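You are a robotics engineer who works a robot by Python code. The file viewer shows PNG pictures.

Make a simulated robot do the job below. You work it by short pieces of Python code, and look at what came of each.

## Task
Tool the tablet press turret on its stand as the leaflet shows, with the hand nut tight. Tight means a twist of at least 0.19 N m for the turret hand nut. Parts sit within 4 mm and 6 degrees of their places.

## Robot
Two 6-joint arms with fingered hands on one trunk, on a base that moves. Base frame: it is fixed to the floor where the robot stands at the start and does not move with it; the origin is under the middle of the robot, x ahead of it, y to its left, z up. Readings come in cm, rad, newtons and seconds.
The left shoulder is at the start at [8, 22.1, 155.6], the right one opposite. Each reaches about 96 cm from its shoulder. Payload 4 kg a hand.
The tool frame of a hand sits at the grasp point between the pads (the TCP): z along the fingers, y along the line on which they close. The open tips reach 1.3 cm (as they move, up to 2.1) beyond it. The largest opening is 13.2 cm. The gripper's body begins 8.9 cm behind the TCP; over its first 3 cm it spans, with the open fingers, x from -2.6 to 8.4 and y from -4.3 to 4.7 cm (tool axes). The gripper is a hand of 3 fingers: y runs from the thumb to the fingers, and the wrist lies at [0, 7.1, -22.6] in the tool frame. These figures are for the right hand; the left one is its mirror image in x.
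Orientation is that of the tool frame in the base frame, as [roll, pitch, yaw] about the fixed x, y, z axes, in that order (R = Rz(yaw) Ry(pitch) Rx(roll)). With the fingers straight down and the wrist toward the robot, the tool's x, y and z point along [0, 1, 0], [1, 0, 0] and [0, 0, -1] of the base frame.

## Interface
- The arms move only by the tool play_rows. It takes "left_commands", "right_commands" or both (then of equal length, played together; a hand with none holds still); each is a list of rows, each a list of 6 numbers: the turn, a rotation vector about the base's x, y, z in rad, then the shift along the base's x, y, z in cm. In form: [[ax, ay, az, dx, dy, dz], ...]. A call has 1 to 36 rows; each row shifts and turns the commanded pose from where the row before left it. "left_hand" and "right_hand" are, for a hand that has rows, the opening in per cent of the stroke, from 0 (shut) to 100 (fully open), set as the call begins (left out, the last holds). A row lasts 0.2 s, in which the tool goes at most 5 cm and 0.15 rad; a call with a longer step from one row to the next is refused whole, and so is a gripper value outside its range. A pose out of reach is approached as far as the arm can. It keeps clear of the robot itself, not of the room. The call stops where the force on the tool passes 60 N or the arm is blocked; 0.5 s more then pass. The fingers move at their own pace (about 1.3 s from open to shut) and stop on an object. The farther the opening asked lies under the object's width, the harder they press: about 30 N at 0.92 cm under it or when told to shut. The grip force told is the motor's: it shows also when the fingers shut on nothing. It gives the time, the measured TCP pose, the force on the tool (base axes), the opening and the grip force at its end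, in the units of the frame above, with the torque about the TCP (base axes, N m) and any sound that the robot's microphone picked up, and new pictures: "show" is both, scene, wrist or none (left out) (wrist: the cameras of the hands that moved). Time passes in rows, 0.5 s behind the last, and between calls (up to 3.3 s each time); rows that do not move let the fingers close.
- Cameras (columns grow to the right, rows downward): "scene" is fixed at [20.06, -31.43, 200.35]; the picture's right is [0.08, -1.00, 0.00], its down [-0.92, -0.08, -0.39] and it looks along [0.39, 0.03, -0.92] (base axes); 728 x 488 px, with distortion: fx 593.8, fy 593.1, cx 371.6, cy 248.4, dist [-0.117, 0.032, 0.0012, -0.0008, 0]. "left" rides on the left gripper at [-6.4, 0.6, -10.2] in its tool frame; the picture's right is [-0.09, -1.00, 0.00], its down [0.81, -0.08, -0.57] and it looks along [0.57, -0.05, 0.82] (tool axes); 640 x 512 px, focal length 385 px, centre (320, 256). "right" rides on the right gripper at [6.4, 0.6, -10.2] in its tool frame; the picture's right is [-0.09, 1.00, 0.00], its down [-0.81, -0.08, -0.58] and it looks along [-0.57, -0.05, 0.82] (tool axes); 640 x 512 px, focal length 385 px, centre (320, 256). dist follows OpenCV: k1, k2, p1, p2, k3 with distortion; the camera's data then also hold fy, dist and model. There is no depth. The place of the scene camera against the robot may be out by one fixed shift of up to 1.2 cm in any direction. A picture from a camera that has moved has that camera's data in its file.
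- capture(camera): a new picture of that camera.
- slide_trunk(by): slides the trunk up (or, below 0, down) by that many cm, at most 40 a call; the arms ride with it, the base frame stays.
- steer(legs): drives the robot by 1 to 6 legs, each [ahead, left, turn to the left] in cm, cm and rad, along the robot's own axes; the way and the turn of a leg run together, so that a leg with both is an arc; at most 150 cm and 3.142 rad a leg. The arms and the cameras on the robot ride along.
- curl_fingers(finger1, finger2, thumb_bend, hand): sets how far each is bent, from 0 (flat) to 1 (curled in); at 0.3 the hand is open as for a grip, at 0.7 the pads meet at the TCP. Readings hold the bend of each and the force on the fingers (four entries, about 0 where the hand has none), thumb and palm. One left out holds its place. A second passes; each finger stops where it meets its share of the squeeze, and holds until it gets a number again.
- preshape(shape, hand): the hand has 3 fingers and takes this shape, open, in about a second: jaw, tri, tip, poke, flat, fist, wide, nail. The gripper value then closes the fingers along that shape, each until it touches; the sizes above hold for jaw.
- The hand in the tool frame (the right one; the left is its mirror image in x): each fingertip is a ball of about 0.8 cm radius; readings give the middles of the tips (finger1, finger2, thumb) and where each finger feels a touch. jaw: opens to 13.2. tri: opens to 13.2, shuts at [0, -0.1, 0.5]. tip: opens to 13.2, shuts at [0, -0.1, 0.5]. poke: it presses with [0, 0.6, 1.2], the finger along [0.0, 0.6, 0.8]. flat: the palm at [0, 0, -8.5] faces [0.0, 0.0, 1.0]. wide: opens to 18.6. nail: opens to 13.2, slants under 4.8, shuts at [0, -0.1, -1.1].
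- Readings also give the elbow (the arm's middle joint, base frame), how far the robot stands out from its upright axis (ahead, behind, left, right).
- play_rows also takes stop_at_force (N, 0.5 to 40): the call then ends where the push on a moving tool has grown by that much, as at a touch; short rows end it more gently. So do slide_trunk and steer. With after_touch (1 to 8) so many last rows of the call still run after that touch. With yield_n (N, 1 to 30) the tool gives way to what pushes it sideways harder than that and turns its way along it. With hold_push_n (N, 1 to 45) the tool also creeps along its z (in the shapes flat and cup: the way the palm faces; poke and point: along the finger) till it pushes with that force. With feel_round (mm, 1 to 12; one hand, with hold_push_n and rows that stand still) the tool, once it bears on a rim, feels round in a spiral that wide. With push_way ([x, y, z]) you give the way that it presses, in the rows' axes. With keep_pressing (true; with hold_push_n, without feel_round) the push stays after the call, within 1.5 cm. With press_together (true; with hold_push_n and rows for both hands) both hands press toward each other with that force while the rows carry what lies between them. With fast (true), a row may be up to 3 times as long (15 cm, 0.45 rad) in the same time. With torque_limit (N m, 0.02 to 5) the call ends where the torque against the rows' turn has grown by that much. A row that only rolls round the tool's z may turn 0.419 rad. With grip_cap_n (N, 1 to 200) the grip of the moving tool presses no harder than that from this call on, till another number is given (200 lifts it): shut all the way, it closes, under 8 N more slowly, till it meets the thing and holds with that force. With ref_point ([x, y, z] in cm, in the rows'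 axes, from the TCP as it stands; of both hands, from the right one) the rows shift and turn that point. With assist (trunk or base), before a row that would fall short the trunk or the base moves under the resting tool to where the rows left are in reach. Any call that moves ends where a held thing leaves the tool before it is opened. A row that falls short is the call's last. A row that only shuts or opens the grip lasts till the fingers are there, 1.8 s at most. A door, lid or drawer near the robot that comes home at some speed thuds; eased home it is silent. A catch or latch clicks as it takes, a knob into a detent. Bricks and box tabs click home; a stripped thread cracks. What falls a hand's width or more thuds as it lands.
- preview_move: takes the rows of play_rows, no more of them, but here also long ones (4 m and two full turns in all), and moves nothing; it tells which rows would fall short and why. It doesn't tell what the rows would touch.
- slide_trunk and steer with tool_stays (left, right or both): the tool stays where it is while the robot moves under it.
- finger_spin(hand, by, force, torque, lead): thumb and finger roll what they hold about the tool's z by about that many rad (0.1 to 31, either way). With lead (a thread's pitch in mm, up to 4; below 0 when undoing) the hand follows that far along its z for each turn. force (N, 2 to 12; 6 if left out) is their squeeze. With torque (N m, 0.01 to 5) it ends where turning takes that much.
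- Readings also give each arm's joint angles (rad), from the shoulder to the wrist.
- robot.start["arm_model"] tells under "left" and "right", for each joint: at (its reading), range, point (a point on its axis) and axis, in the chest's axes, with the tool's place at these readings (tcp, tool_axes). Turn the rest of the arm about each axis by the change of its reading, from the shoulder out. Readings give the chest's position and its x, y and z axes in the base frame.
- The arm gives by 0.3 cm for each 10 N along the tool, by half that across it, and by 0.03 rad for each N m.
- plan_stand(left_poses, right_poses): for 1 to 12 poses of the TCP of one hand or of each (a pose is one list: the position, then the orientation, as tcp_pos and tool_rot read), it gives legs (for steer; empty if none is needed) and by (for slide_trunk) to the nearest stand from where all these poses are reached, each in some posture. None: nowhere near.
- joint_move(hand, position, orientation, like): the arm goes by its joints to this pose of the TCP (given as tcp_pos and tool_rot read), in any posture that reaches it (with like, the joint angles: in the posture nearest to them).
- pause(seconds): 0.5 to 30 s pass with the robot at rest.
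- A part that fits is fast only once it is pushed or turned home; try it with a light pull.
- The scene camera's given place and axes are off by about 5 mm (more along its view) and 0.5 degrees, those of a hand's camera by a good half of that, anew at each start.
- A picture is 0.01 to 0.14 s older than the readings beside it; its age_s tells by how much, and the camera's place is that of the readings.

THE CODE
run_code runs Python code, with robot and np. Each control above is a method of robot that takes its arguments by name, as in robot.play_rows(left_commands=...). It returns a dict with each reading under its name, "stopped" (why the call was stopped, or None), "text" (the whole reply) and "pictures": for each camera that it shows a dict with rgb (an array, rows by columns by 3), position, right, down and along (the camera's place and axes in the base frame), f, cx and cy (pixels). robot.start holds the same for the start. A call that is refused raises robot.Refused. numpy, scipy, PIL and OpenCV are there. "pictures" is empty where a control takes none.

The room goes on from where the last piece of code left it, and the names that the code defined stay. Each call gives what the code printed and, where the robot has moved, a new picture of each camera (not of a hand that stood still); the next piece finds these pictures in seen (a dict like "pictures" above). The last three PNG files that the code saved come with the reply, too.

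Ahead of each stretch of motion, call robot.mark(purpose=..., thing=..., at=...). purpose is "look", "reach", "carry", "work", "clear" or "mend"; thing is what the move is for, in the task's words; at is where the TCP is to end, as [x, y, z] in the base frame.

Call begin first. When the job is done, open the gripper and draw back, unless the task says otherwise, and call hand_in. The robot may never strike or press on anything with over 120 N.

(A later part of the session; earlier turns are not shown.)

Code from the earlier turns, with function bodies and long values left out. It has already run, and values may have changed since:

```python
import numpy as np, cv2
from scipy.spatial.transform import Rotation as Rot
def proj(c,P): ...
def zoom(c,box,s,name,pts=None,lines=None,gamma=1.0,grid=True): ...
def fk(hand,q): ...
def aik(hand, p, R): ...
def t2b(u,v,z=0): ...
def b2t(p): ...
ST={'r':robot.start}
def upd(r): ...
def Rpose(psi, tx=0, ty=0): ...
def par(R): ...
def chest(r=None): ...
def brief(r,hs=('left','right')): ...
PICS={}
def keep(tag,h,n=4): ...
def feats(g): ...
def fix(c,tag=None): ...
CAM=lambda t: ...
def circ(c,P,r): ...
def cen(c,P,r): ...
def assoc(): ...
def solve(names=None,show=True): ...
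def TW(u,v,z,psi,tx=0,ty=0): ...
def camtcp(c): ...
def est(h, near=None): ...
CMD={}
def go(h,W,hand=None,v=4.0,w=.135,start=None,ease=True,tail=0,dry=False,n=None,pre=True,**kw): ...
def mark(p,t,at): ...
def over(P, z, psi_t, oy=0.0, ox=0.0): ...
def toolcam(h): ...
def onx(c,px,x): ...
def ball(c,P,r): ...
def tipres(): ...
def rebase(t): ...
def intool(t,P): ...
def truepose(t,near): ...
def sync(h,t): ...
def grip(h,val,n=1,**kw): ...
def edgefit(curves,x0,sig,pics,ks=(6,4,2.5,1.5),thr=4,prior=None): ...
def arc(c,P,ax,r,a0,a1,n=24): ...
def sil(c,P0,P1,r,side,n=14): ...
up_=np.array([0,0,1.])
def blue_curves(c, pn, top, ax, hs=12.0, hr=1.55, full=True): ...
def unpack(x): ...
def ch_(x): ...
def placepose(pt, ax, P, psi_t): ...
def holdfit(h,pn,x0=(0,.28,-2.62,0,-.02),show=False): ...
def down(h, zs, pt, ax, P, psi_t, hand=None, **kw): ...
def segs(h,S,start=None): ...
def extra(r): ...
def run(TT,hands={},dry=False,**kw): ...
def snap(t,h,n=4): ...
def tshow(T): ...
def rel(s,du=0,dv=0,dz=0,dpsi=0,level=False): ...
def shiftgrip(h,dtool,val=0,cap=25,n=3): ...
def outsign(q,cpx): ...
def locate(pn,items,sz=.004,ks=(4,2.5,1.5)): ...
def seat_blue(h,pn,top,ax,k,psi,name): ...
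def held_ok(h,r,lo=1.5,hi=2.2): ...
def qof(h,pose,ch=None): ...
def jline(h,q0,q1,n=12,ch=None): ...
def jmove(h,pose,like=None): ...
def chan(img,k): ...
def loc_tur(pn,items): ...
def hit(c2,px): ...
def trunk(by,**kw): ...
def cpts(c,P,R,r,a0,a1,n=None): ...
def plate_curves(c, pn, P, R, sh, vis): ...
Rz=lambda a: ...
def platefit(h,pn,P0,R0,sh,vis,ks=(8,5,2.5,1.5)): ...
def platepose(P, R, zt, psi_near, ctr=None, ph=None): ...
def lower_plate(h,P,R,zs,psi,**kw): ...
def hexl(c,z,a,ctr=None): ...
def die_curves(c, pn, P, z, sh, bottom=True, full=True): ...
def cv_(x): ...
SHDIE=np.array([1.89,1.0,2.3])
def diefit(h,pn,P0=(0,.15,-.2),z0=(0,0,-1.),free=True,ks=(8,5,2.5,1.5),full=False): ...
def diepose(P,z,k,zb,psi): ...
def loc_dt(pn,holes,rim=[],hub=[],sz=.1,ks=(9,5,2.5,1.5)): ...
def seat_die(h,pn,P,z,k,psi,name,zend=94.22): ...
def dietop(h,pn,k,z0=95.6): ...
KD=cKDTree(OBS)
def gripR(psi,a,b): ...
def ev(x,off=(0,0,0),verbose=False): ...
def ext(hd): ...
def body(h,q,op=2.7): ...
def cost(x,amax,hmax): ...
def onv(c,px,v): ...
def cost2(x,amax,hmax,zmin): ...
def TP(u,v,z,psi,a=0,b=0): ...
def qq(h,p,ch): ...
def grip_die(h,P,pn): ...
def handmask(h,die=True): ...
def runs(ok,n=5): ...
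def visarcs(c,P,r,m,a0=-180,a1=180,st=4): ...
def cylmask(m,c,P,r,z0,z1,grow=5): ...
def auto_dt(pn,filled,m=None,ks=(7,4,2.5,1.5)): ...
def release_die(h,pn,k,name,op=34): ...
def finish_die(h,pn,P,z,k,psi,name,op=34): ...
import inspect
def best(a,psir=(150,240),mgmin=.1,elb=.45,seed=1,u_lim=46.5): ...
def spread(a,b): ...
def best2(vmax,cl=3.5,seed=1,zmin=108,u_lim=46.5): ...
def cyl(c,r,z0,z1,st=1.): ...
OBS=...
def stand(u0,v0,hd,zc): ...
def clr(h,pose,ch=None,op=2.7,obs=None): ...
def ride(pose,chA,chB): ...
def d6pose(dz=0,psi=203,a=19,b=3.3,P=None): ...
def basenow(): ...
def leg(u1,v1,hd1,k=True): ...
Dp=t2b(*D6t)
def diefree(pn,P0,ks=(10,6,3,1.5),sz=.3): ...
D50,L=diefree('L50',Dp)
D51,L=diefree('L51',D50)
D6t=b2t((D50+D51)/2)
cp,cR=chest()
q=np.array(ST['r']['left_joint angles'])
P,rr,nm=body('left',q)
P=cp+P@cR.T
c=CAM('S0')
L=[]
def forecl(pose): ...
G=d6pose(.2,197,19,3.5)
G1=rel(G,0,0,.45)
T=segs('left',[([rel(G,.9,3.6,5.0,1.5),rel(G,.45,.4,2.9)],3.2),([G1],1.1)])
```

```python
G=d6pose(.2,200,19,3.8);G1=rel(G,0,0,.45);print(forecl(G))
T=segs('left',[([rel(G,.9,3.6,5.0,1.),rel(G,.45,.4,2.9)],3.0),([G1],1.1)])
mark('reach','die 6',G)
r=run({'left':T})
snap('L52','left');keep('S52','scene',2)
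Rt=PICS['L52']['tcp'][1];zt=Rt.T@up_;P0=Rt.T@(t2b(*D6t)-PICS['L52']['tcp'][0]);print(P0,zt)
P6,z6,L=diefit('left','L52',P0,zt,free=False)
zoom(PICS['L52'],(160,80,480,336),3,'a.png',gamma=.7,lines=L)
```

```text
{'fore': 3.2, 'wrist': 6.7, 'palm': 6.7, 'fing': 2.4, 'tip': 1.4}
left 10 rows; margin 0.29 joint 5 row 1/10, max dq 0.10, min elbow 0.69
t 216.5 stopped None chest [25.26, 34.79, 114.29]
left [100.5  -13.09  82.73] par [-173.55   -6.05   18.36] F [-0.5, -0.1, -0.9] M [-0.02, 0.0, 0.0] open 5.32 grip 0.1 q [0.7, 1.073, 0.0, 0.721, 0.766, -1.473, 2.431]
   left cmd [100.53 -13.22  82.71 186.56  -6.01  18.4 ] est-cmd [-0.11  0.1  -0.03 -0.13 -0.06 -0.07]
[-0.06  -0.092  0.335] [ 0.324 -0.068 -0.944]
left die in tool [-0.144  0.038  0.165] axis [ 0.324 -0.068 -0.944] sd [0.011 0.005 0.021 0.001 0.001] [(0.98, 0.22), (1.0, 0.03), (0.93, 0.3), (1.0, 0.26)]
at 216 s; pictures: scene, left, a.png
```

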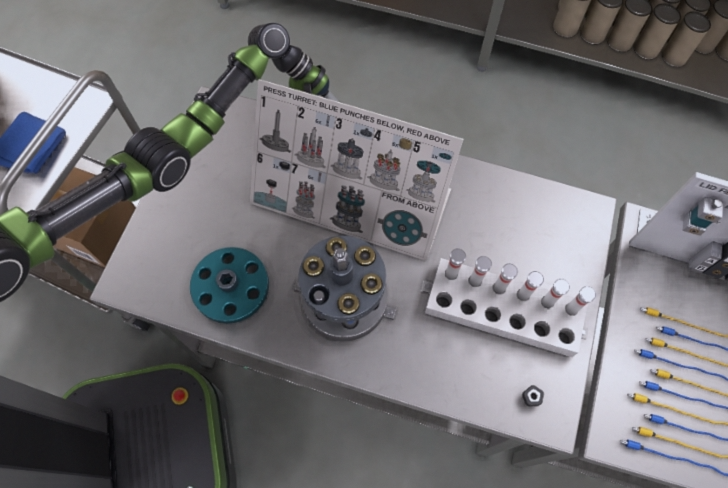

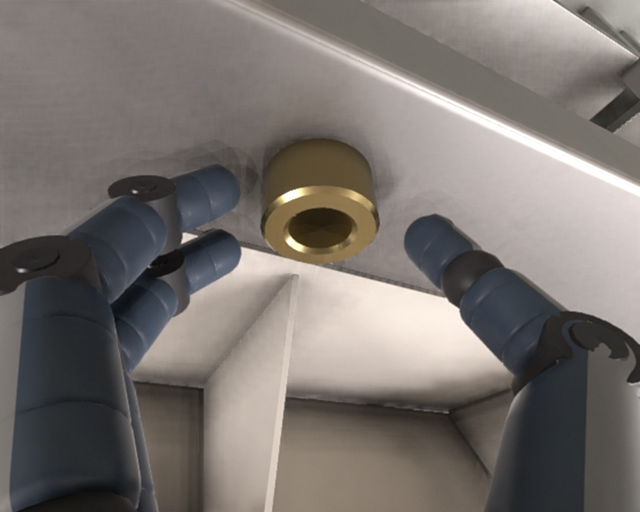

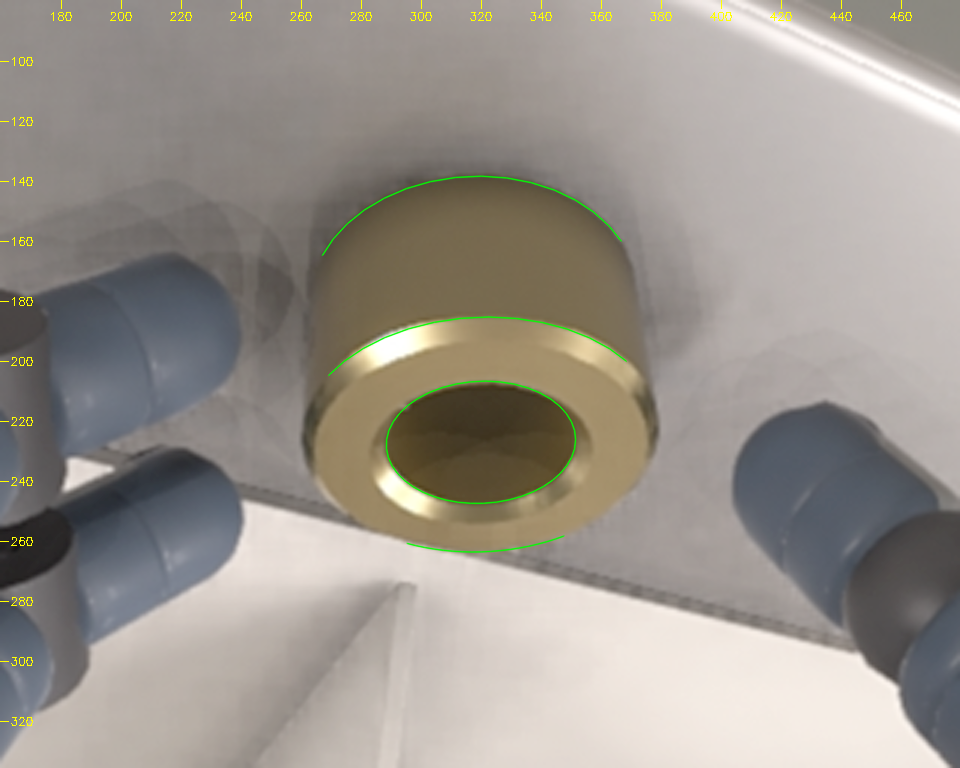

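```python
d=P6-.56*z6-np.array([0,.08,.45]);print(d)
r=shiftgrip('left',d,0,10,3);snap('L53','left')
P6,z6,L=diefit('left','L53',P6-d,z6,free=True)
print('world axis',PICS['L53']['tcp'][1]@z6)
for t in r['left_fingertips']: 
    w=np.array(t)-P6;print('tip below top',-(w@z6).round(2),'radial',np.linalg.norm(w-(w@z6)*z6).round(2))
zoom(PICS['L53'],(160,80,480,336),3,'a.png',gamma=.7,lines=L)
```

```text
[-0.325 -0.004  0.244]
t 217.8 stopped None chest [25.26, 34.79, 114.29]
left [100.61 -13.07  82.27] par [-173.44   -6.09   18.4 ] F [-0.1, -0.9, 0.4] M [0.02, 0.01, -0.01] open 3.0 grip 10.2 q [0.702, 1.082, 0.0, 0.695, 0.768, -1.461, 2.417]
  tips [[-1.24, 2.4, 0.46], [1.26, 2.23, 0.5], [0.01, -2.43, 0.42]] ff [3.0, 2.4, 0.1, 0.0, 5.6, 0.0]
left die in tool [ 0.16   0.014 -0.11 ] axis [ 0.325 -0.057 -0.944] sd [0.013 0.006 0.023 0.004 0.006] [(0.98, 0.25), (1.0, 0.27), (1.0, 0.27), (1.0, 0.24)]
world axis [-0.002  0.009  1.   ]
tip below top 1.13 radial 2.59
tip below top 0.35 radial 2.52
tip below top 0.41 radial 2.47
at 218 s; pictures: scene, left, a.png
```

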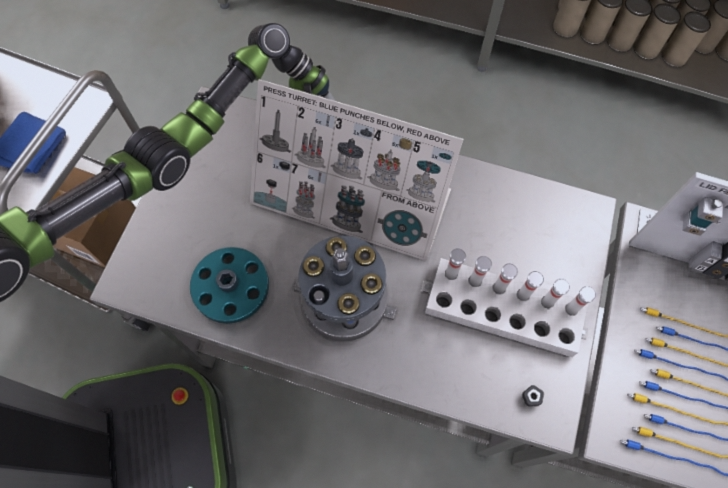

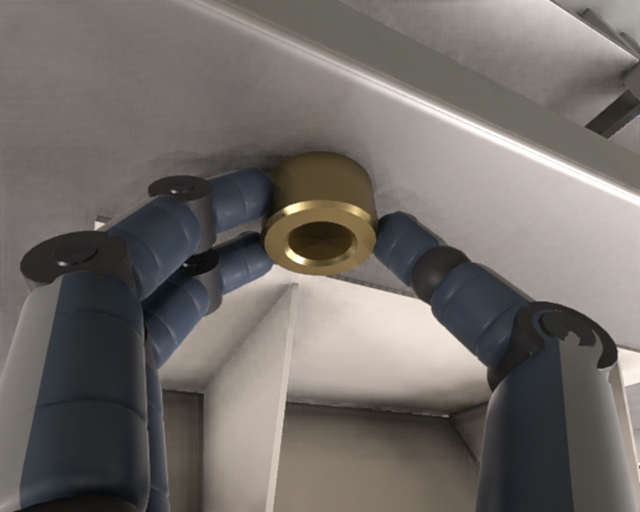

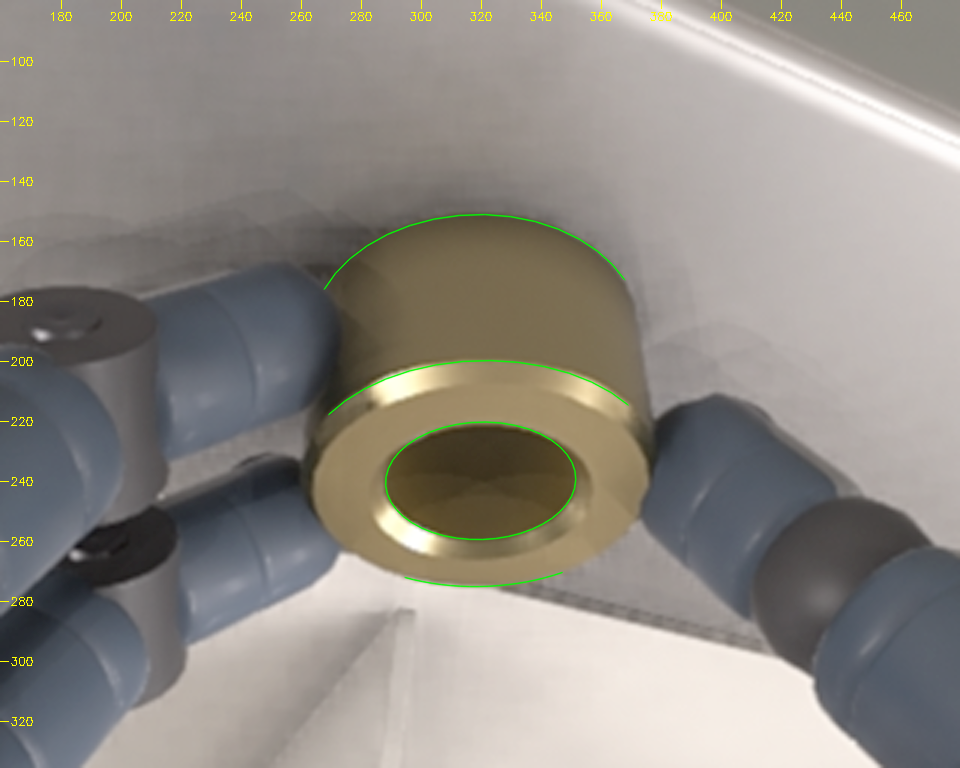

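```python
def mgn(h,pose,ch):
    cp,cR=ch;so=aik(h,cR.T@(np.array(pose[:3])-cp),cR.T@Rpose(*pose[3:]))
    if not so: return -9,0
    return so[0][1],so[0][0]
ang=[90,150,210,270,330,30]
HT=[(62.4+5.8*np.cos(np.radians(a)),-10.7+5.8*np.sin(np.radians(a))) for a in ang]
def win(h,u,v,zs,ch,sgn,m=.08,a=0,b=0):
    ok=[]
    for psi in range(170,470,5):
        R_=[mgn(h,TP(u,v,z,psi,a,b),ch) for z in zs]
        if all(x[0]>m and x[1][3]>.35 for x in R_): ok.append(psi)
    out=[];
    for p in ok:
        if out and p-out[-1][1]<=5: out[-1][1]=p
        else: out.append([p,p])
    return out
for S in ((16.5,-18,0,154.3),(16.5,-18,0,158),(11,-18,0,154.3),(11,-18,0,158),(13,-14,0,158)):
    ch=stand(*S);print(S)
    print(' holes',[(a,win('right',*HT[k],(108,117),ch,1)) for k,a in enumerate(ang)])
    print(' rack',[win('right',73.4,v,(93,104),ch,1) for v in(-30.7,-56.6)],'nut',win('right',53.9,-53,(82.5,),ch,1),win('right',62.4,-10.7,(107.5,111),ch,1))
    print(' teal',win('left',57.7,13.6,(84,),ch,1),win('left',62.4,-10.7,(104.5,112.5),ch,1),'die',win('left',*HT[1],(96.5,99),ch,1,a=19,b=3.5))
```

```text
(16.5, -18, 0, 154.3)
 holes [(90, [[245, 295], [330, 380]]), (150, [[255, 295], [330, 375]]), (210, [[255, 290], [325, 365]]), (270, [[245, 285], [320, 360]]), (330, [[235, 285], [320, 370]]), (30, [[235, 290], [325, 380]])]
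 rack [[[190, 265], [295, 375]], [[170, 240], [265, 345]]] nut [[170, 240], [255, 385], [465, 465]] [[230, 290], [325, 385]]
 teal [[170, 275], [295, 420]] [[185, 235], [265, 315]] die [[180, 250], [270, 355]]
(16.5, -18, 0, 158)
 holes [(90, [[235, 295], [330, 390]]), (150, [[245, 300], [330, 385]]), (210, [[245, 290], [325, 375]]), (270, [[235, 285], [315, 370]]), (330, [[225, 285], [315, 375]]), (30, [[225, 290], [320, 385]])]
 rack [[[180, 270], [295, 380]], [[170, 240], [265, 355]]] nut [[170, 240], [255, 465]] [[225, 295], [320, 390]]
 teal [[170, 275], [295, 465]] [[175, 235], [265, 325]] die [[170, 250], [270, 360]]
(11, -18, 0, 154.3)
 holes [(90, [[235, 290], [325, 385]]), (150, [[245, 295], [325, 375]]), (210, [[245, 285], [320, 365]]), (270, [[235, 280], [315, 365]]), (330, [[225, 280], [315, 375]]), (30, [[225, 285], [320, 385]])]
 rack [[[180, 265], [295, 380]], [[170, 240], [265, 360]]] nut [[170, 240], [260, 405], [455, 465]] [[220, 290], [320, 385]]
 teal [[170, 275], [295, 430]] [[180, 235], [265, 320]] die [[175, 250], [275, 360]]
(11, -18, 0, 158)
 holes [(90, [[225, 295], [325, 390]]), (150, [[235, 295], [325, 385]]), (210, [[235, 290], [320, 375]]), (270, [[225, 280], [315, 370]]), (330, [[215, 285], [315, 380]]), (30, [[215, 290], [320, 390]])]
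 rack [[[175, 265], [290, 385]], [[170, 240], [265, 345]]] nut [[170, 240], [255, 465]] [[215, 290], [320, 395]]
 teal [[170, 275], [290, 465]] [[170, 235], [265, 330]] die [[170, 250], [275, 370]]
(13, -14, 0, 158)
 holes [(90, [[230, 290], [320, 385]]), (150, [[240, 290], [325, 375]]), (210, [[235, 285], [315, 365]]), (270, [[225, 280], [310, 365]]), (330, [[220, 280], [310, 370]]), (30, [[220, 285], [315, 380]])]
 rack [[[170, 265], [290, 380]], [[170, 235], [260, 345]]] nut [[170, 235], [250, 465]] [[215, 285], [315, 385]]
 teal [[170, 270], [285, 465]] [[170, 230], [260, 325]] die [[170, 245], [265, 360]]
at 218 s; pictures: none, as the robot has not moved
```

```python
s=CMD['left'];E=rel(s,-1.0,6.5,5.5)
T=segs('left',[([rel(s,0,.1,1.6)],1.3),([E],3)])
print([forecl(t) for t in T[[0,3,-1]]],[forecl(rel(E,0,0,0))])
mark('carry','die 6',rel(E,0,0,40))
r=run({'left':T})
print(r['left_finger forces'])
assert r['stopped'] is None and 2.7<r['left_opening']<3.4
r=trunk(40)
snap('L54','left');P6b,z6b,L=diefit('left','L54',P6,z6,free=True)
```

```text
[{'fore': 3.3, 'wrist': 7.0, 'palm': 7.0, 'fing': 2.7, 'tip': 1.6}, {'fore': 3.2, 'wrist': 6.7, 'palm': 7.4, 'fing': 4.1, 'tip': 2.7}, {'fore': 7.8, 'wrist': 8.9, 'palm': 7.8, 'fing': 7.9, 'tip': 6.6}] [{'fore': 7.8, 'wrist': 8.9, 'palm': 7.8, 'fing': 7.9, 'tip': 6.6}]
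left 7 rows; margin 0.33 joint 5 row 7/7, max dq 0.12, min elbow 0.66
t 219.7 stopped None chest [25.29, 34.82, 114.29]
left [101.24  -6.51  87.84] par [-173.42   -6.2    18.33] F [0.3, 0.1, -2.0] M [0.01, 0.03, 0.02] open 3.04 grip 9.9 q [0.789, 1.007, 0.0, 1.009, 0.796, -1.688, 2.525]
   left cmd [101.22  -6.65  87.88 186.56  -6.01  18.4 ] est-cmd [-0.07  0.13  0.06 -0.03 -0.1  -0.05]
[5.1, 4.3, 0.0, 0.1, 9.2, 0.1]
t 225.3 stopped None chest [25.49, 34.7, 154.05]
left [101.3   -6.63 127.94] par [-173.51   -6.01   18.36] F [-0.5, -1.0, -0.4] M [0.0, -0.01, 0.02] open 3.08 grip 9.5 q [0.789, 1.011, 0.0, 1.012, 0.796, -1.695, 2.532]
right [  8.32  -9.75 108.65] par [-106.91   -0.04   -0.14] F [0.7, -0.2, 0.3] M [-0.01, 0.01, 0.02] open 4.12 grip 0.1 q [0.476, -0.168, 0.0, 2.293, 0.75, -1.915, 2.028]
   left est-cmd [-0.13  0.04  0.12 -0.17  0.01  0.03]
   right est-cmd [-0.06 -0.09  0.02  0.12  0.13 -0.09]
left die in tool [ 0.128  0.064 -0.159] axis [ 0.297 -0.046 -0.954] sd [0.012 0.005 0.021 0.004 0.006] [(0.95, 0.27), (1.0, 0.03), (1.0, 0.28), (1.0, 0.24)]
at 225 s; pictures: scene, right, left
```

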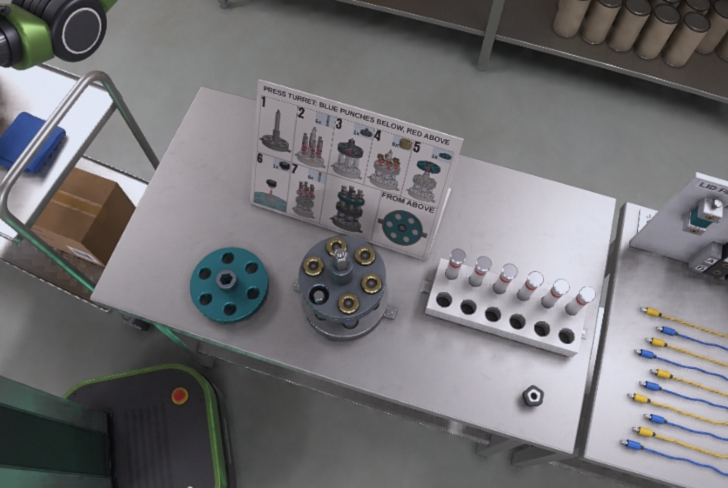

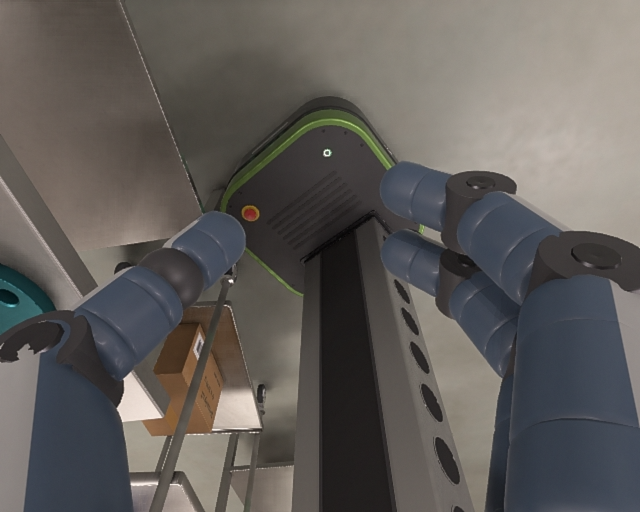

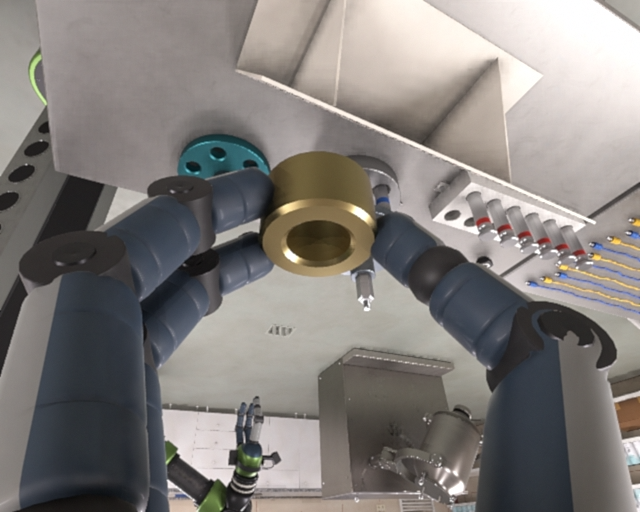

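```python
SB=(14.5,-17,0)
lg=leg(*SB);print(basenow(),lg)
chB=stand(*SB,154.05);Ld=ride(CMD['left'],chest(),chB);print(b2t(Ld[:3]),b2t(ride(CMD['right'],chest(),chB)[:3]))
mark('carry','die 6',Ld)
r=upd(robot.steer(legs=[lg]));brief(r);extra(r)
for h in CMD: CMD[h]=est(h);CMD[h][3]%=360;print(h,b2t(CMD[h][:3]),CMD[h][3]+12.8)
print(basenow(),r['stands out'])
snap('L55','left');P6b,z6b,L=diefit('left','L55',P6b,z6b,free=True)
g=diepose(P6b,z6b,1,101,325);print(g,b2t(g[:3]));q1=qof('left',g);q0=np.array(r['left_joint angles']);print(q0,q1,mgn('left',g,chest())[0])
jline('left',q0,q1)
```

```text
(np.float64(16.903561749422906), np.float64(39.72720541623142), np.float64(-60.04303977162484)) [27.544139482434876, -52.697566100412594, 1.0479487369207576]
[ 76.298  43.227 128.168] [ 51.809 -46.338 108.77 ]
t 229.3 stopped None chest [10.54, -19.98, 153.98]
left [ 83.71  25.69 127.99] par [-112.94  -19.05    3.83] F [-0.8, -0.2, -1.6] M [0.01, 0.04, 0.0] open 3.01 grip 10.3 q [0.787, 1.011, 0.0, 1.014, 0.796, -1.696, 2.532]
right [ 40.79 -56.66 108.7 ] par [-46.41   0.14  -0.23] F [0.4, 0.1, -0.2] M [-0.02, -0.03, -0.01] open 4.12 grip 0.2 q [0.476, -0.168, 0.0, 2.293, 0.75, -1.913, 2.028]
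   ['cut short: leg 1']
left [ 75.855  43.509 127.918] 259.8177352102541
right [ 52.177 -46.192 108.598] 326.47185266069073
(np.float64(14.566984524726717), np.float64(-17.174503977011167), np.float64(0.4165754955975033)) [68.8, 29.0, 75.6, 41.2]
left die in tool [ 0.107 -0.032 -0.141] axis [ 0.276 -0.07  -0.958] sd [0.012 0.006 0.021 0.004 0.007] [(0.89, 0.24), (1.0, 0.25), (0.86, 0.26), (1.0, 0.14)]
[ 54.205 -20.32  103.133 312.2    -9.03  -13.614] [ 57.36   -7.806 103.133]
[ 0.787  1.011  0.     1.014  0.796 -1.696  2.532] [-0.588 -0.188  0.     2.1   -0.761 -1.591 -1.645] 0.41616999925550546
tcp [ 75.7  43.8 127.9] z [-0.06 -0.33 -0.94] cam [ 76.2  53.3 135.4] wrist [ 68.5  52.5 148.7]
tcp [ 78.7  41.3 122.3] z [-0.01 -0.02 -1.  ] cam [ 81.3  47.3 132.4] wrist [ 72.5  45.2 144.8]
tcp [ 81.7  38.  118.5] z [ 0.14  0.24 -0.96] cam [ 85.3  39.7 129.9] wrist [ 75.2  37.4 141.2]
tcp [ 84.7  33.5 116. ] z [ 0.36  0.38 -0.85] cam [ 87.6  30.6 127.4] wrist [ 76.4  29.4 137.8]
tcp [ 86.9  27.4 114.5] z [ 0.58  0.39 -0.71] cam [ 87.6  20.9 124.6] wrist [ 76.1  21.6 134.7]
tcp [ 87.9  19.9 113.3] z [ 0.76  0.27 -0.59] cam [ 85.3  11.3 121.4] wrist [ 74.6  14.2 132. ]
tcp [ 86.9  11.5 111.9] z [ 0.85  0.05 -0.52] cam [ 80.7   3.1 118. ] wrist [ 71.8   7.4 129.7]
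tcp [ 83.7   3.4 110.1] z [ 0.83 -0.18 -0.52] cam [ 74.5  -3.  114.6] wrist [ 68.    1.5 127.8]
tcp [ 78.3  -3.3 107.9] z [ 0.71 -0.36 -0.6 ] cam [ 67.4  -6.5 111.7] wrist [ 63.5  -3.4 126.2]
tcp [ 71.6  -7.7 105.5] z [ 0.53 -0.43 -0.73] cam [ 60.3  -7.3 109.9] wrist [ 58.3  -7.2 125.1]
tcp [ 64.2  -9.1 103.7] z [ 0.36 -0.36 -0.86] cam [ 54.2  -6.1 109.7] wrist [ 52.9  -9.9 124.5]
tcp [ 57.4  -7.8 103.1] z [ 0.23 -0.16 -0.96] cam [ 49.3  -3.7 111.1] wrist [ 47.4 -11.4 124.3]
at 229 s; pictures: scene, right, left
```

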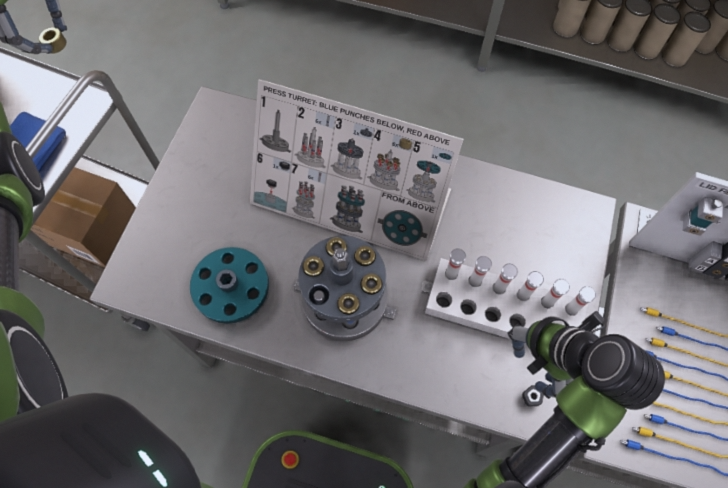

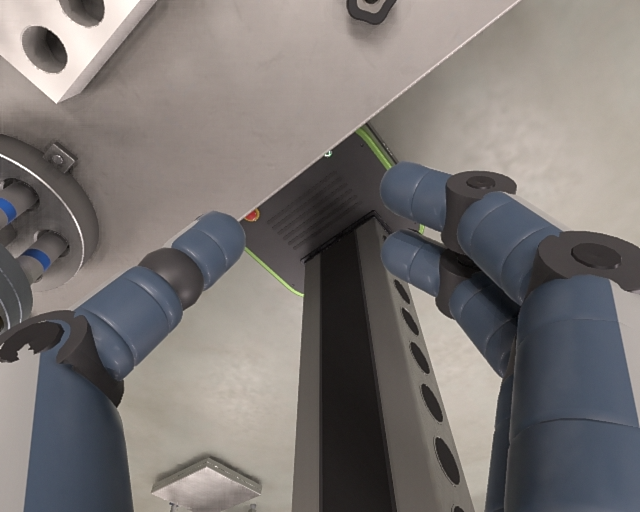

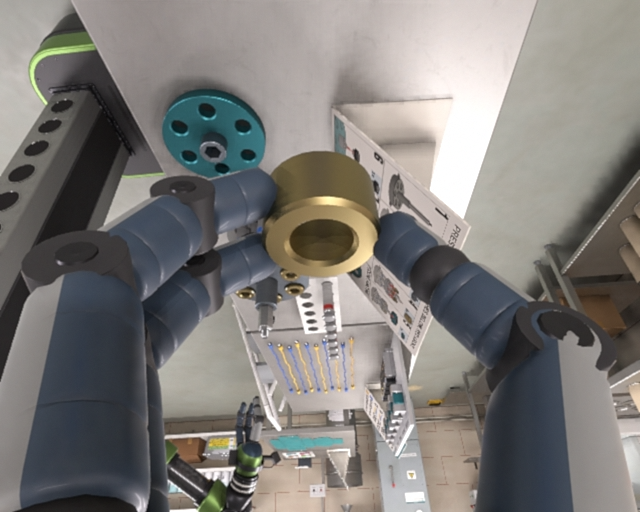

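```python
def jclr(h,q0,q1,n=25,op=1.6):
    cp,cR=chest();o={k:(99,) for k in OBS}
    for t in np.linspace(0,1,n):
        P,r,nm=body(h,q0+(q1-q0)*t,op);p,R,_=fk(h,q0+(q1-q0)*t);P=np.r_[P,[p+R@[0,0,1.]]];r=np.r_[r,2.3];nm=nm+['held'];P=np.array([b2t(cp+cR@x) for x in P])
        for k,kd in OBS.items():
            d=kd.query(P)[0]-r;i=d.argmin()
            if d[i]<o[k][0]: o[k]=(round(float(d[i]),1),nm[i],round(t,2))
    return o
for uvz in ((52,2,108),(50,4,110),(48,0,108),(50,8,108),(47,4,104)):
    J=placepose(P6b-z6b*2.3,-z6b,t2b(uvz[0],uvz[1],uvz[2]-2.1),325);q1=qof('left',J);print(uvz,q1.round(2),round(mgn('left',J,chest())[0],2),jclr('left',q0,q1))
```

```text
(52, 2, 108) [-0.34 -0.41  0.    2.42 -0.66 -1.51 -1.89] 0.14 {'leaf': (8.8, 'held', np.float64(0.54)), 'tur': (6.4, 'tip', np.float64(0.88)), 'teal': (22.4, 'held', np.float64(0.96))}
(50, 4, 110) [-0.27 -0.47  0.    2.52 -0.63 -1.51 -1.96] 0.05 {'leaf': (10.4, 'held', np.float64(0.54)), 'tur': (9.0, 'tip', np.float64(0.83)), 'teal': (23.5, 'held', np.float64(0.92))}
(48, 0, 108) [-0.51 -0.51  0.    2.48 -0.73 -1.59 -1.74] 0.09 {'leaf': (8.4, 'held', np.float64(0.5)), 'tur': (3.6, 'tip', np.float64(0.83)), 'teal': (23.3, 'held', np.float64(0.92))}
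(50, 8, 108) [-0.05 -0.51  0.    2.48 -0.51 -1.33 -2.08] 0.08 {'leaf': (12.1, 'held', np.float64(0.58)), 'tur': (12.9, 'tip', np.float64(0.88)), 'teal': (20.3, 'held', np.float64(0.92))}
(47, 4, 104) [-0.32 -0.62  0.    2.42 -0.67 -1.34 -1.77] 0.15 {'leaf': (9.1, 'held', np.float64(0.54)), 'tur': (6.9, 'held', np.float64(0.88)), 'teal': (18.3, 'held', np.float64(0.92))}
at 229 s; pictures: none, as the robot has not moved
```

```python
J=placepose(P6b-z6b*2.3,-z6b,t2b(51,6,104),320);q1=qof('left',J);print(q1.round(2),jclr('left',q0,q1))
mark('carry','die 6',J)
r=jmove('left',J)
print(r['left_finger forces'])
snap('L56','left');P6c,z6c,L=diefit('left','L56',P6b,z6b,free=True)
zoom(PICS['L56'],(160,80,480,336),3,'a.png',gamma=.7,lines=L)
```

```text
[-0.11 -0.5   0.    2.42 -0.5  -1.28 -2.08] {'leaf': (10.3, 'held', np.float64(0.58)), 'tur': (10.4, 'tip', np.float64(0.88)), 'teal': (19.2, 'held', np.float64(0.96))}
Traceback (most recent call last):
  File "code109", line 3, in <module>
    r=jmove('left',J)
  File "code41", line 4, in jmove
    r=upd(robot.joint_move(hand=h,position=list(map(float,pose[:3])),orientation=list(map(float,Rot.from_matrix(Rpose(*pose[3:])).as_euler('xyz'))),like=list(map(float,like))))
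          ~~~~~~~~~~~~~~~~^^^^^^^^^^^^^^^^^^^^^^^^^^^^^^^^^^^^^^^^^^^^^^^^^^^^^^^^^^^^^^^^^^^^^^^^^^^^^^^^^^^^^^^^^^^^^^^^^^^^^^^^^^^^^^^^^^^^^^^^^^^^^^^^^^^^^^^^^^^^^^^^^^^^^
Refused: it found no way there; nothing moved
at 229 s; pictures: scene
```

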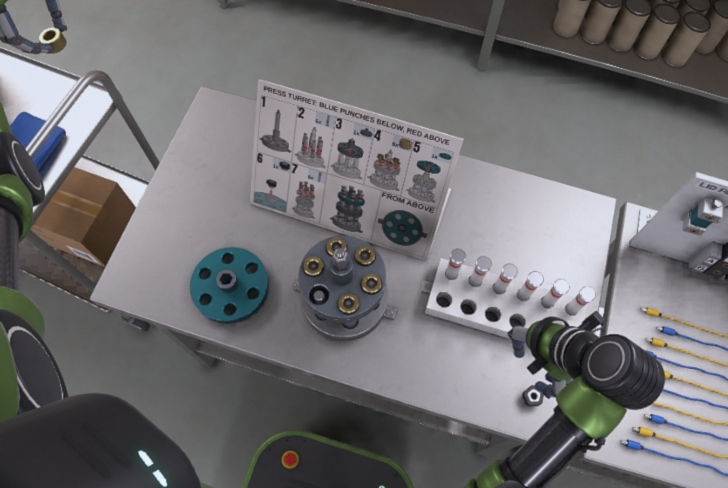

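```python
def jdev(h,q0,q1,n=30):
    Pp=np.array([fk(h,q0+(q1-q0)*t)[0] for t in np.linspace(0,1,n)]);a,b=Pp[0],Pp[-1];d=(b-a)/np.linalg.norm(b-a)
    t=np.clip((Pp-a)@d,0,np.linalg.norm(b-a));return round(float(np.linalg.norm(Pp-a-t[:,None]*d,axis=1).max()),1),round(float(min(a[2],b[2])-Pp[:,2].min()),1)
print(jdev('left',q0,q1))
for uvz,psi in (((60,22,108),340),((55,25,106),345),((58,15,106),330),((62,28,110),350),((55,18,104),320),((60,20,106),310),((62,24,106),310),((56,12,104),295)):
    J=placepose(P6b-z6b*2.3,-z6b,t2b(*uvz),psi);q1=qof('left',J);print(uvz,psi,q1.round(2),round(mgn('left',J,chest())[0],2),jdev('left',q0,q1),jclr('left',q0,q1))
```

```text
(18.8, 0.4)
(60, 22, 108) 340 [ 0.34 -0.1   0.    2.23 -0.42 -1.43 -2.26] 0.33 (11.8, 0.0) {'leaf': (17.6, 'held', np.float64(0.75)), 'tur': (25.9, 'tip', np.float64(0.96)), 'teal': (23.0, 'held', np.float64(1.0))}
(55, 25, 106) 345 [ 0.48 -0.21  0.    2.27 -0.39 -1.35 -2.27] 0.29 (11.0, 0.0) {'leaf': (21.4, 'held', np.float64(0.75)), 'tur': (27.7, 'fing', np.float64(0.96)), 'teal': (22.1, 'held', np.float64(1.0))}
(58, 15, 106) 330 [ 0.19 -0.24  0.    2.3  -0.41 -1.35 -2.25] 0.27 (14.6, 0.0) {'leaf': (13.9, 'held', np.float64(0.67)), 'tur': (19.0, 'held', np.float64(0.96)), 'teal': (20.1, 'held', np.float64(1.0))}
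(62, 28, 110) 350 [ 0.43  0.05  0.    2.14 -0.47 -1.5  -2.22] 0.43 (9.6, 0.0) {'leaf': (21.2, 'held', np.float64(0.79)), 'tur': (30.4, 'upper', np.float64(0.79)), 'teal': (27.2, 'held', np.float64(1.0))}
(55, 18, 104) 320 [ 0.41 -0.32  0.    2.3  -0.13 -1.18 -2.59] 0.27 (12.7, 0.0) {'leaf': (16.7, 'held', np.float64(0.71)), 'tur': (20.4, 'held', np.float64(0.92)), 'teal': (18.3, 'held', np.float64(1.0))}
(60, 20, 106) 310 [ 0.46 -0.13  0.    2.2   0.04 -1.26 -2.81] 0.19 (12.9, 0.0) {'leaf': (16.7, 'held', np.float64(0.71)), 'tur': (23.0, 'held', np.float64(0.96)), 'teal': (20.6, 'held', np.float64(1.0))}
(62, 24, 106) 310 [ 0.54 -0.04  0.    2.1   0.1  -1.26 -2.88] 0.12 (11.9, 0.0) {'leaf': (17.7, 'held', np.float64(0.75)), 'tur': (26.4, 'tip', np.float64(0.96)), 'teal': (21.9, 'held', np.float64(1.0))}
(56, 12, 104) 295 [ 0.35 -0.31  0.    2.29  0.16 -1.19 -2.96] 0.05 (15.5, 0.0) {'leaf': (14.5, 'held', np.float64(0.62)), 'tur': (15.2, 'held', np.float64(0.92)), 'teal': (18.1, 'held', np.float64(1.0))}
at 229 s; pictures: none, as the robot has not moved
```

```python
done=False
for uvz,psi in (((55,14,104),328),((57,19,105),332),((60,23,107),340)):
    J=placepose(P6b-z6b*2.3,-z6b,t2b(*uvz),psi);q1=qof('left',J);print(uvz,q1.round(2),jdev('left',q0,q1),jclr('left',q0,q1))
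    mark('carry','die 6',J)
    try: r=jmove('left',J);done=True;break
    except robot.Refused as e: print('refused',e)
if done:
    print(r['left_finger forces'])
    snap('L56','left');P6c,z6c,L=diefit('left','L56',P6b,z6b,free=True)
    zoom(PICS['L56'],(160,80,480,336),3,'a.png',gamma=.7,lines=L)
```

```text
(55, 14, 104) [ 0.19 -0.35  0.    2.33 -0.39 -1.26 -2.25] (14.8, 0.0) {'leaf': (13.8, 'held', np.float64(0.67)), 'tur': (16.9, 'held', np.float64(0.92)), 'teal': (18.2, 'held', np.float64(1.0))}
refused it found no way there; nothing moved
(57, 19, 105) [ 0.33 -0.25  0.    2.27 -0.34 -1.29 -2.33] (12.7, 0.0) {'leaf': (16.2, 'held', np.float64(0.71)), 'tur': (21.8, 'tip', np.float64(0.96)), 'teal': (19.4, 'held', np.float64(1.0))}
refused it found no way there; nothing moved
(60, 23, 107) [ 0.37 -0.1   0.    2.2  -0.4  -1.39 -2.28] (11.5, 0.0) {'leaf': (17.9, 'held', np.float64(0.75)), 'tur': (26.2, 'tip', np.float64(0.96)), 'teal': (22.4, 'held', np.float64(1.0))}
refused it found no way there; nothing moved
at 229 s; pictures: scene
```

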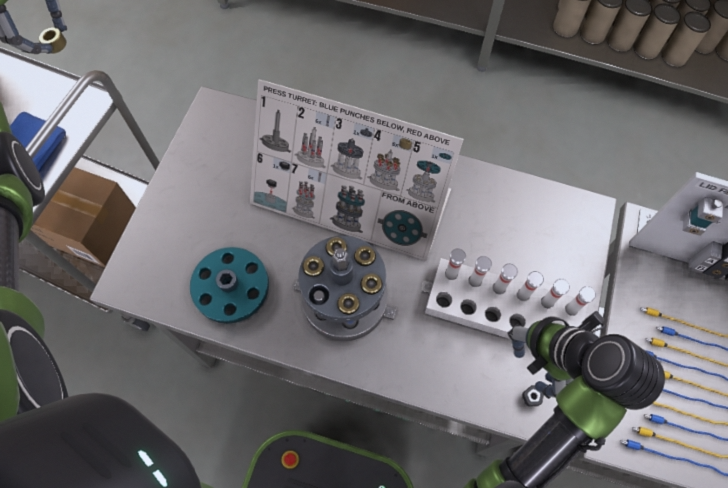

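```python
cp,cR=chest();s=CMD['left']
J=placepose(P6b-z6b*2.3,-z6b,t2b(53,3,100.5),320);qJ=qof('left',J);print(qJ,clr('left',J))
def rollpath(h,s,J,qa,qb,n,dip=0.,bulge=(0,0,0)):
    prof=np.minimum(1,np.minimum((np.arange(n)+1)/3.,(n-np.arange(n))/3.5));t=np.r_[0,np.cumsum(prof)];t/=t[-1]
    Rs=[];Ps=[]
    for x in t:
        q=qa+(qb-qa)*x;q[5]+=dip*np.sin(np.pi*x);Rs.append(cR@fk(h,q)[1]);Ps.append(s[:3]+(J[:3]-s[:3])*x+t2b(*bulge)*np.sin(np.pi*x))
    e0=Rot.from_matrix(Rpose(*s[3:])@Rs[0].T).as_rotvec();e1=Rot.from_matrix(Rpose(*J[3:])@Rs[-1].T).as_rotvec()
    Rs=[Rot.from_rotvec(e0*(1-x)+e1*x).as_matrix()@R for x,R in zip(t,Rs)]
    return np.array(Ps),Rs
Ps,Rs=rollpath('left',s,J,qof('left',s),qJ,28,dip=-.15,bulge=(0,3,-3))
rows=[list(map(float,np.r_[Rot.from_matrix(Rs[i+1]@Rs[i].T).as_rotvec(),Ps[i+1]-Ps[i]])) for i in range(len(Rs)-1)]
for p,R,rw in zip(Ps[1:],Rs[1:],rows):
    so=aik('left',cR.T@(p-cp),cR.T@R)[0];pose=np.r_[p,par(R)]
    print(b2t(p).round(1),so[0].round(2),round(so[1],2),'rot %.2f'%np.linalg.norm(rw[:3]),'die tilt %.0f'%np.degrees(np.arccos((R@z6b)[2])),{k:v[0] for k,v in clr('left',pose)[3].items()})
print(robot.preview_move(left_commands=rows)['text'][:600])
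```

```text
[-0.241 -0.449  0.     2.284 -0.59  -1.271 -1.923] (array([-0.24, -0.45,  0.  ,  2.28, -0.59, -1.27, -1.92]), 0.28, 3, {'leaf': (29.0, 'tip'), 'tur': (9.6, 'tip'), 'teal': (17.9, 'tip'), 'tab': (20.6, 'tip')})
[ 75.6  43.1 127.5] [ 0.77  0.98  0.    1.07  0.78 -1.72  2.5 ] 0.29 rot 0.07 die tilt 0 {'leaf': 34.5, 'tur': 44.2, 'teal': 47.1, 'tab': 45.3}
[ 75.   42.3 126.6] [ 0.75  0.92  0.    1.18  0.75 -1.76  2.41] 0.25 rot 0.13 die tilt 5 {'leaf': 33.4, 'tur': 42.4, 'teal': 45.2, 'tab': 44.5}
[ 74.1  41.1 125.2] [ 0.72  0.84  0.    1.31  0.71 -1.82  2.28] 0.19 rot 0.20 die tilt 13 {'leaf': 32.0, 'tur': 39.7, 'teal': 42.5, 'tab': 43.4}
[ 73.2  39.9 123.9] [ 0.68  0.76  0.    1.44  0.66 -1.87  2.12] 0.14 rot 0.20 die tilt 20 {'leaf': 30.5, 'tur': 37.3, 'teal': 40.0, 'tab': 42.2}
[ 72.3  38.6 122.6] [ 0.65  0.68  0.    1.56  0.62 -1.92  1.96] 0.09 rot 0.20 die tilt 27 {'leaf': 29.1, 'tur': 35.1, 'teal': 37.8, 'tab': 39.9}
[ 71.4  37.4 121.3] [ 0.62  0.59  0.    1.67  0.57 -1.95  1.79] 0.05 rot 0.20 die tilt 34 {'leaf': 28.0, 'tur': 33.3, 'teal': 36.0, 'tab': 37.8}
[ 70.5  36.1 120. ] [ 0.6   0.51  0.    1.77  0.53 -1.98  1.6 ] 0.03 rot 0.20 die tilt 40 {'leaf': 27.3, 'tur': 32.0, 'teal': 34.6, 'tab': 35.8}
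[ 69.6  34.8 118.8] [ 0.57  0.42  0.    1.86  0.48 -2.    1.4 ] 0.01 rot 0.20 die tilt 45 {'leaf': 27.0, 'tur': 31.2, 'teal': 33.7, 'tab': 36.0}
[ 68.7  33.4 117.6] [ 0.55  0.33  0.    1.94  0.42 -2.    1.2 ] 0.01 rot 0.20 die tilt 50 {'leaf': 26.9, 'tur': 30.9, 'teal': 33.2, 'tab': 34.5}
[ 67.8  32.  116.4] [ 0.54  0.24  0.    2.01  0.37 -1.99  0.98] 0.01 rot 0.21 die tilt 55 {'leaf': 27.0, 'tur': 30.7, 'teal': 32.5, 'tab': 33.1}
[ 66.9  30.6 115.3] [ 0.53  0.16  0.    2.07  0.32 -1.97  0.76] 0.04 rot 0.21 die tilt 58 {'leaf': 26.9, 'tur': 31.0, 'teal': 30.3, 'tab': 31.7}
[ 66.1  29.1 114.2] [ 0.52  0.08  0.    2.12  0.26 -1.94  0.53] 0.07 rot 0.21 die tilt 61 {'leaf': 26.9, 'tur': 30.6, 'teal': 28.2, 'tab': 30.3}
[ 65.2  27.6 113.1] [ 0.52 -0.    0.    2.15  0.22 -1.89  0.3 ] 0.11 rot 0.21 die tilt 63 {'leaf': 26.9, 'tur': 29.3, 'teal': 26.4, 'tab': 29.1}
[ 64.3  26.  112.1] [ 0.52 -0.07  0.    2.18  0.17 -1.84  0.07] 0.17 rot 0.21 die tilt 64 {'leaf': 27.0, 'tur': 27.7, 'teal': 24.8, 'tab': 27.9}
[ 63.4  24.4 111.2] [ 0.52 -0.13  0.    2.2   0.13 -1.78 -0.15] 0.23 rot 0.21 die tilt 64 {'leaf': 27.0, 'tur': 26.2, 'teal': 23.4, 'tab': 26.7}
[ 62.5  22.8 110.3] [ 0.53 -0.19  0.    2.22  0.09 -1.72 -0.38] 0.29 rot 0.21 die tilt 63 {'leaf': 26.8, 'tur': 25.2, 'teal': 22.2, 'tab': 25.7}
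[ 61.6  21.1 109.4] [ 0.53 -0.23  0.    2.23  0.06 -1.66 -0.59] 0.34 rot 0.22 die tilt 61 {'leaf': 26.9, 'tur': 24.8, 'teal': 21.2, 'tab': 24.9}
[ 60.7  19.4 108.6] [ 0.52 -0.27  0.    2.24  0.03 -1.59 -0.8 ] 0.33 rot 0.22 die tilt 58 {'leaf': 27.3, 'tur': 24.7, 'teal': 20.4, 'tab': 24.3}
[ 59.8  17.6 107.8] [ 0.5  -0.3   0.    2.25 -0.01 -1.53 -0.99] 0.32 rot 0.22 die tilt 54 {'leaf': 27.5, 'tur': 22.3, 'teal': 19.6, 'tab': 23.8}
[ 58.9  15.8 107. ] [ 0.47 -0.33  0.    2.26 -0.04 -1.47 -1.18] 0.31 rot 0.22 die tilt 50 {'leaf': 27.8, 'tur': 20.0, 'teal': 18.9, 'tab': 23.3}
[ 58.   13.9 106.3] [ 0.42 -0.36  0.    2.27 -0.09 -1.41 -1.35] 0.3 rot 0.22 die tilt 44 {'leaf': 28.0, 'tur': 17.9, 'teal': 18.4, 'tab': 22.9}
[ 57.1  12.1 105.6] [ 0.35 -0.38  0.    2.28 -0.14 -1.36 -1.49] 0.29 rot 0.22 die tilt 38 {'leaf': 28.2, 'tur': 16.0, 'teal': 18.0, 'tab': 22.6}
[ 56.3  10.2 105. ] [ 0.27 -0.41  0.    2.29 -0.21 -1.32 -1.62] 0.27 rot 0.22 die tilt 31 {'leaf': 28.4, 'tur': 14.4, 'teal': 17.7, 'tab': 22.3}
[ 55.4   8.3 104.3] [ 0.16 -0.43  0.    2.3  -0.29 -1.28 -1.73] 0.27 rot 0.23 die tilt 23 {'leaf': 28.5, 'tur': 13.1, 'teal': 17.5, 'tab': 22.0}
[ 54.5   6.3 103.7] [ 0.03 -0.44  0.    2.3  -0.39 -1.26 -1.81] 0.26 rot 0.23 die tilt 15 {'leaf': 28.7, 'tur': 11.6, 'teal': 17.4, 'tab': 21.8}
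[ 53.7   4.7 103.2] [-0.1  -0.45  0.    2.3  -0.49 -1.26 -1.87] 0.27 rot 0.19 die tilt 8 {'leaf': 28.9, 'tur': 10.5, 'teal': 17.6, 'tab': 21.3}
[ 53.2   3.6 102.8] [-0.19 -0.45  0.    2.29 -0.55 -1.26 -1.91] 0.28 rot 0.13 die tilt 2 {'leaf': 29.0, 'tur': 9.9, 'teal': 17.8, 'tab': 20.8}
code112:15: RuntimeWarning: invalid value encountered in arccos
  print(b2t(p).round(1),so[0].round(2),round(so[1],2),'rot %.2f'%np.linalg.norm(rw[:3]),'die tilt %.0f'%np.degrees(np.arccos((R@z6b)[2])),{k:v[0] for k,v in clr('left',pose)[3].items()})
[ 52.9   3.  102.6] [-0.24 -0.45  0.    2.28 -0.59 -1.27 -1.92] 0.28 rot 0.07 die tilt nan {'leaf': 29.0, 'tur': 9.6, 'teal': 17.9, 'tab': 20.6}
every row is in reach
left fingertips at the last pose, as now bent (base frame): [[50.0, -9.3, 101.6], [51.5, -11.1, 102.3], [54.4, -7.3, 102.4]]
at 229 s; pictures: scene
```

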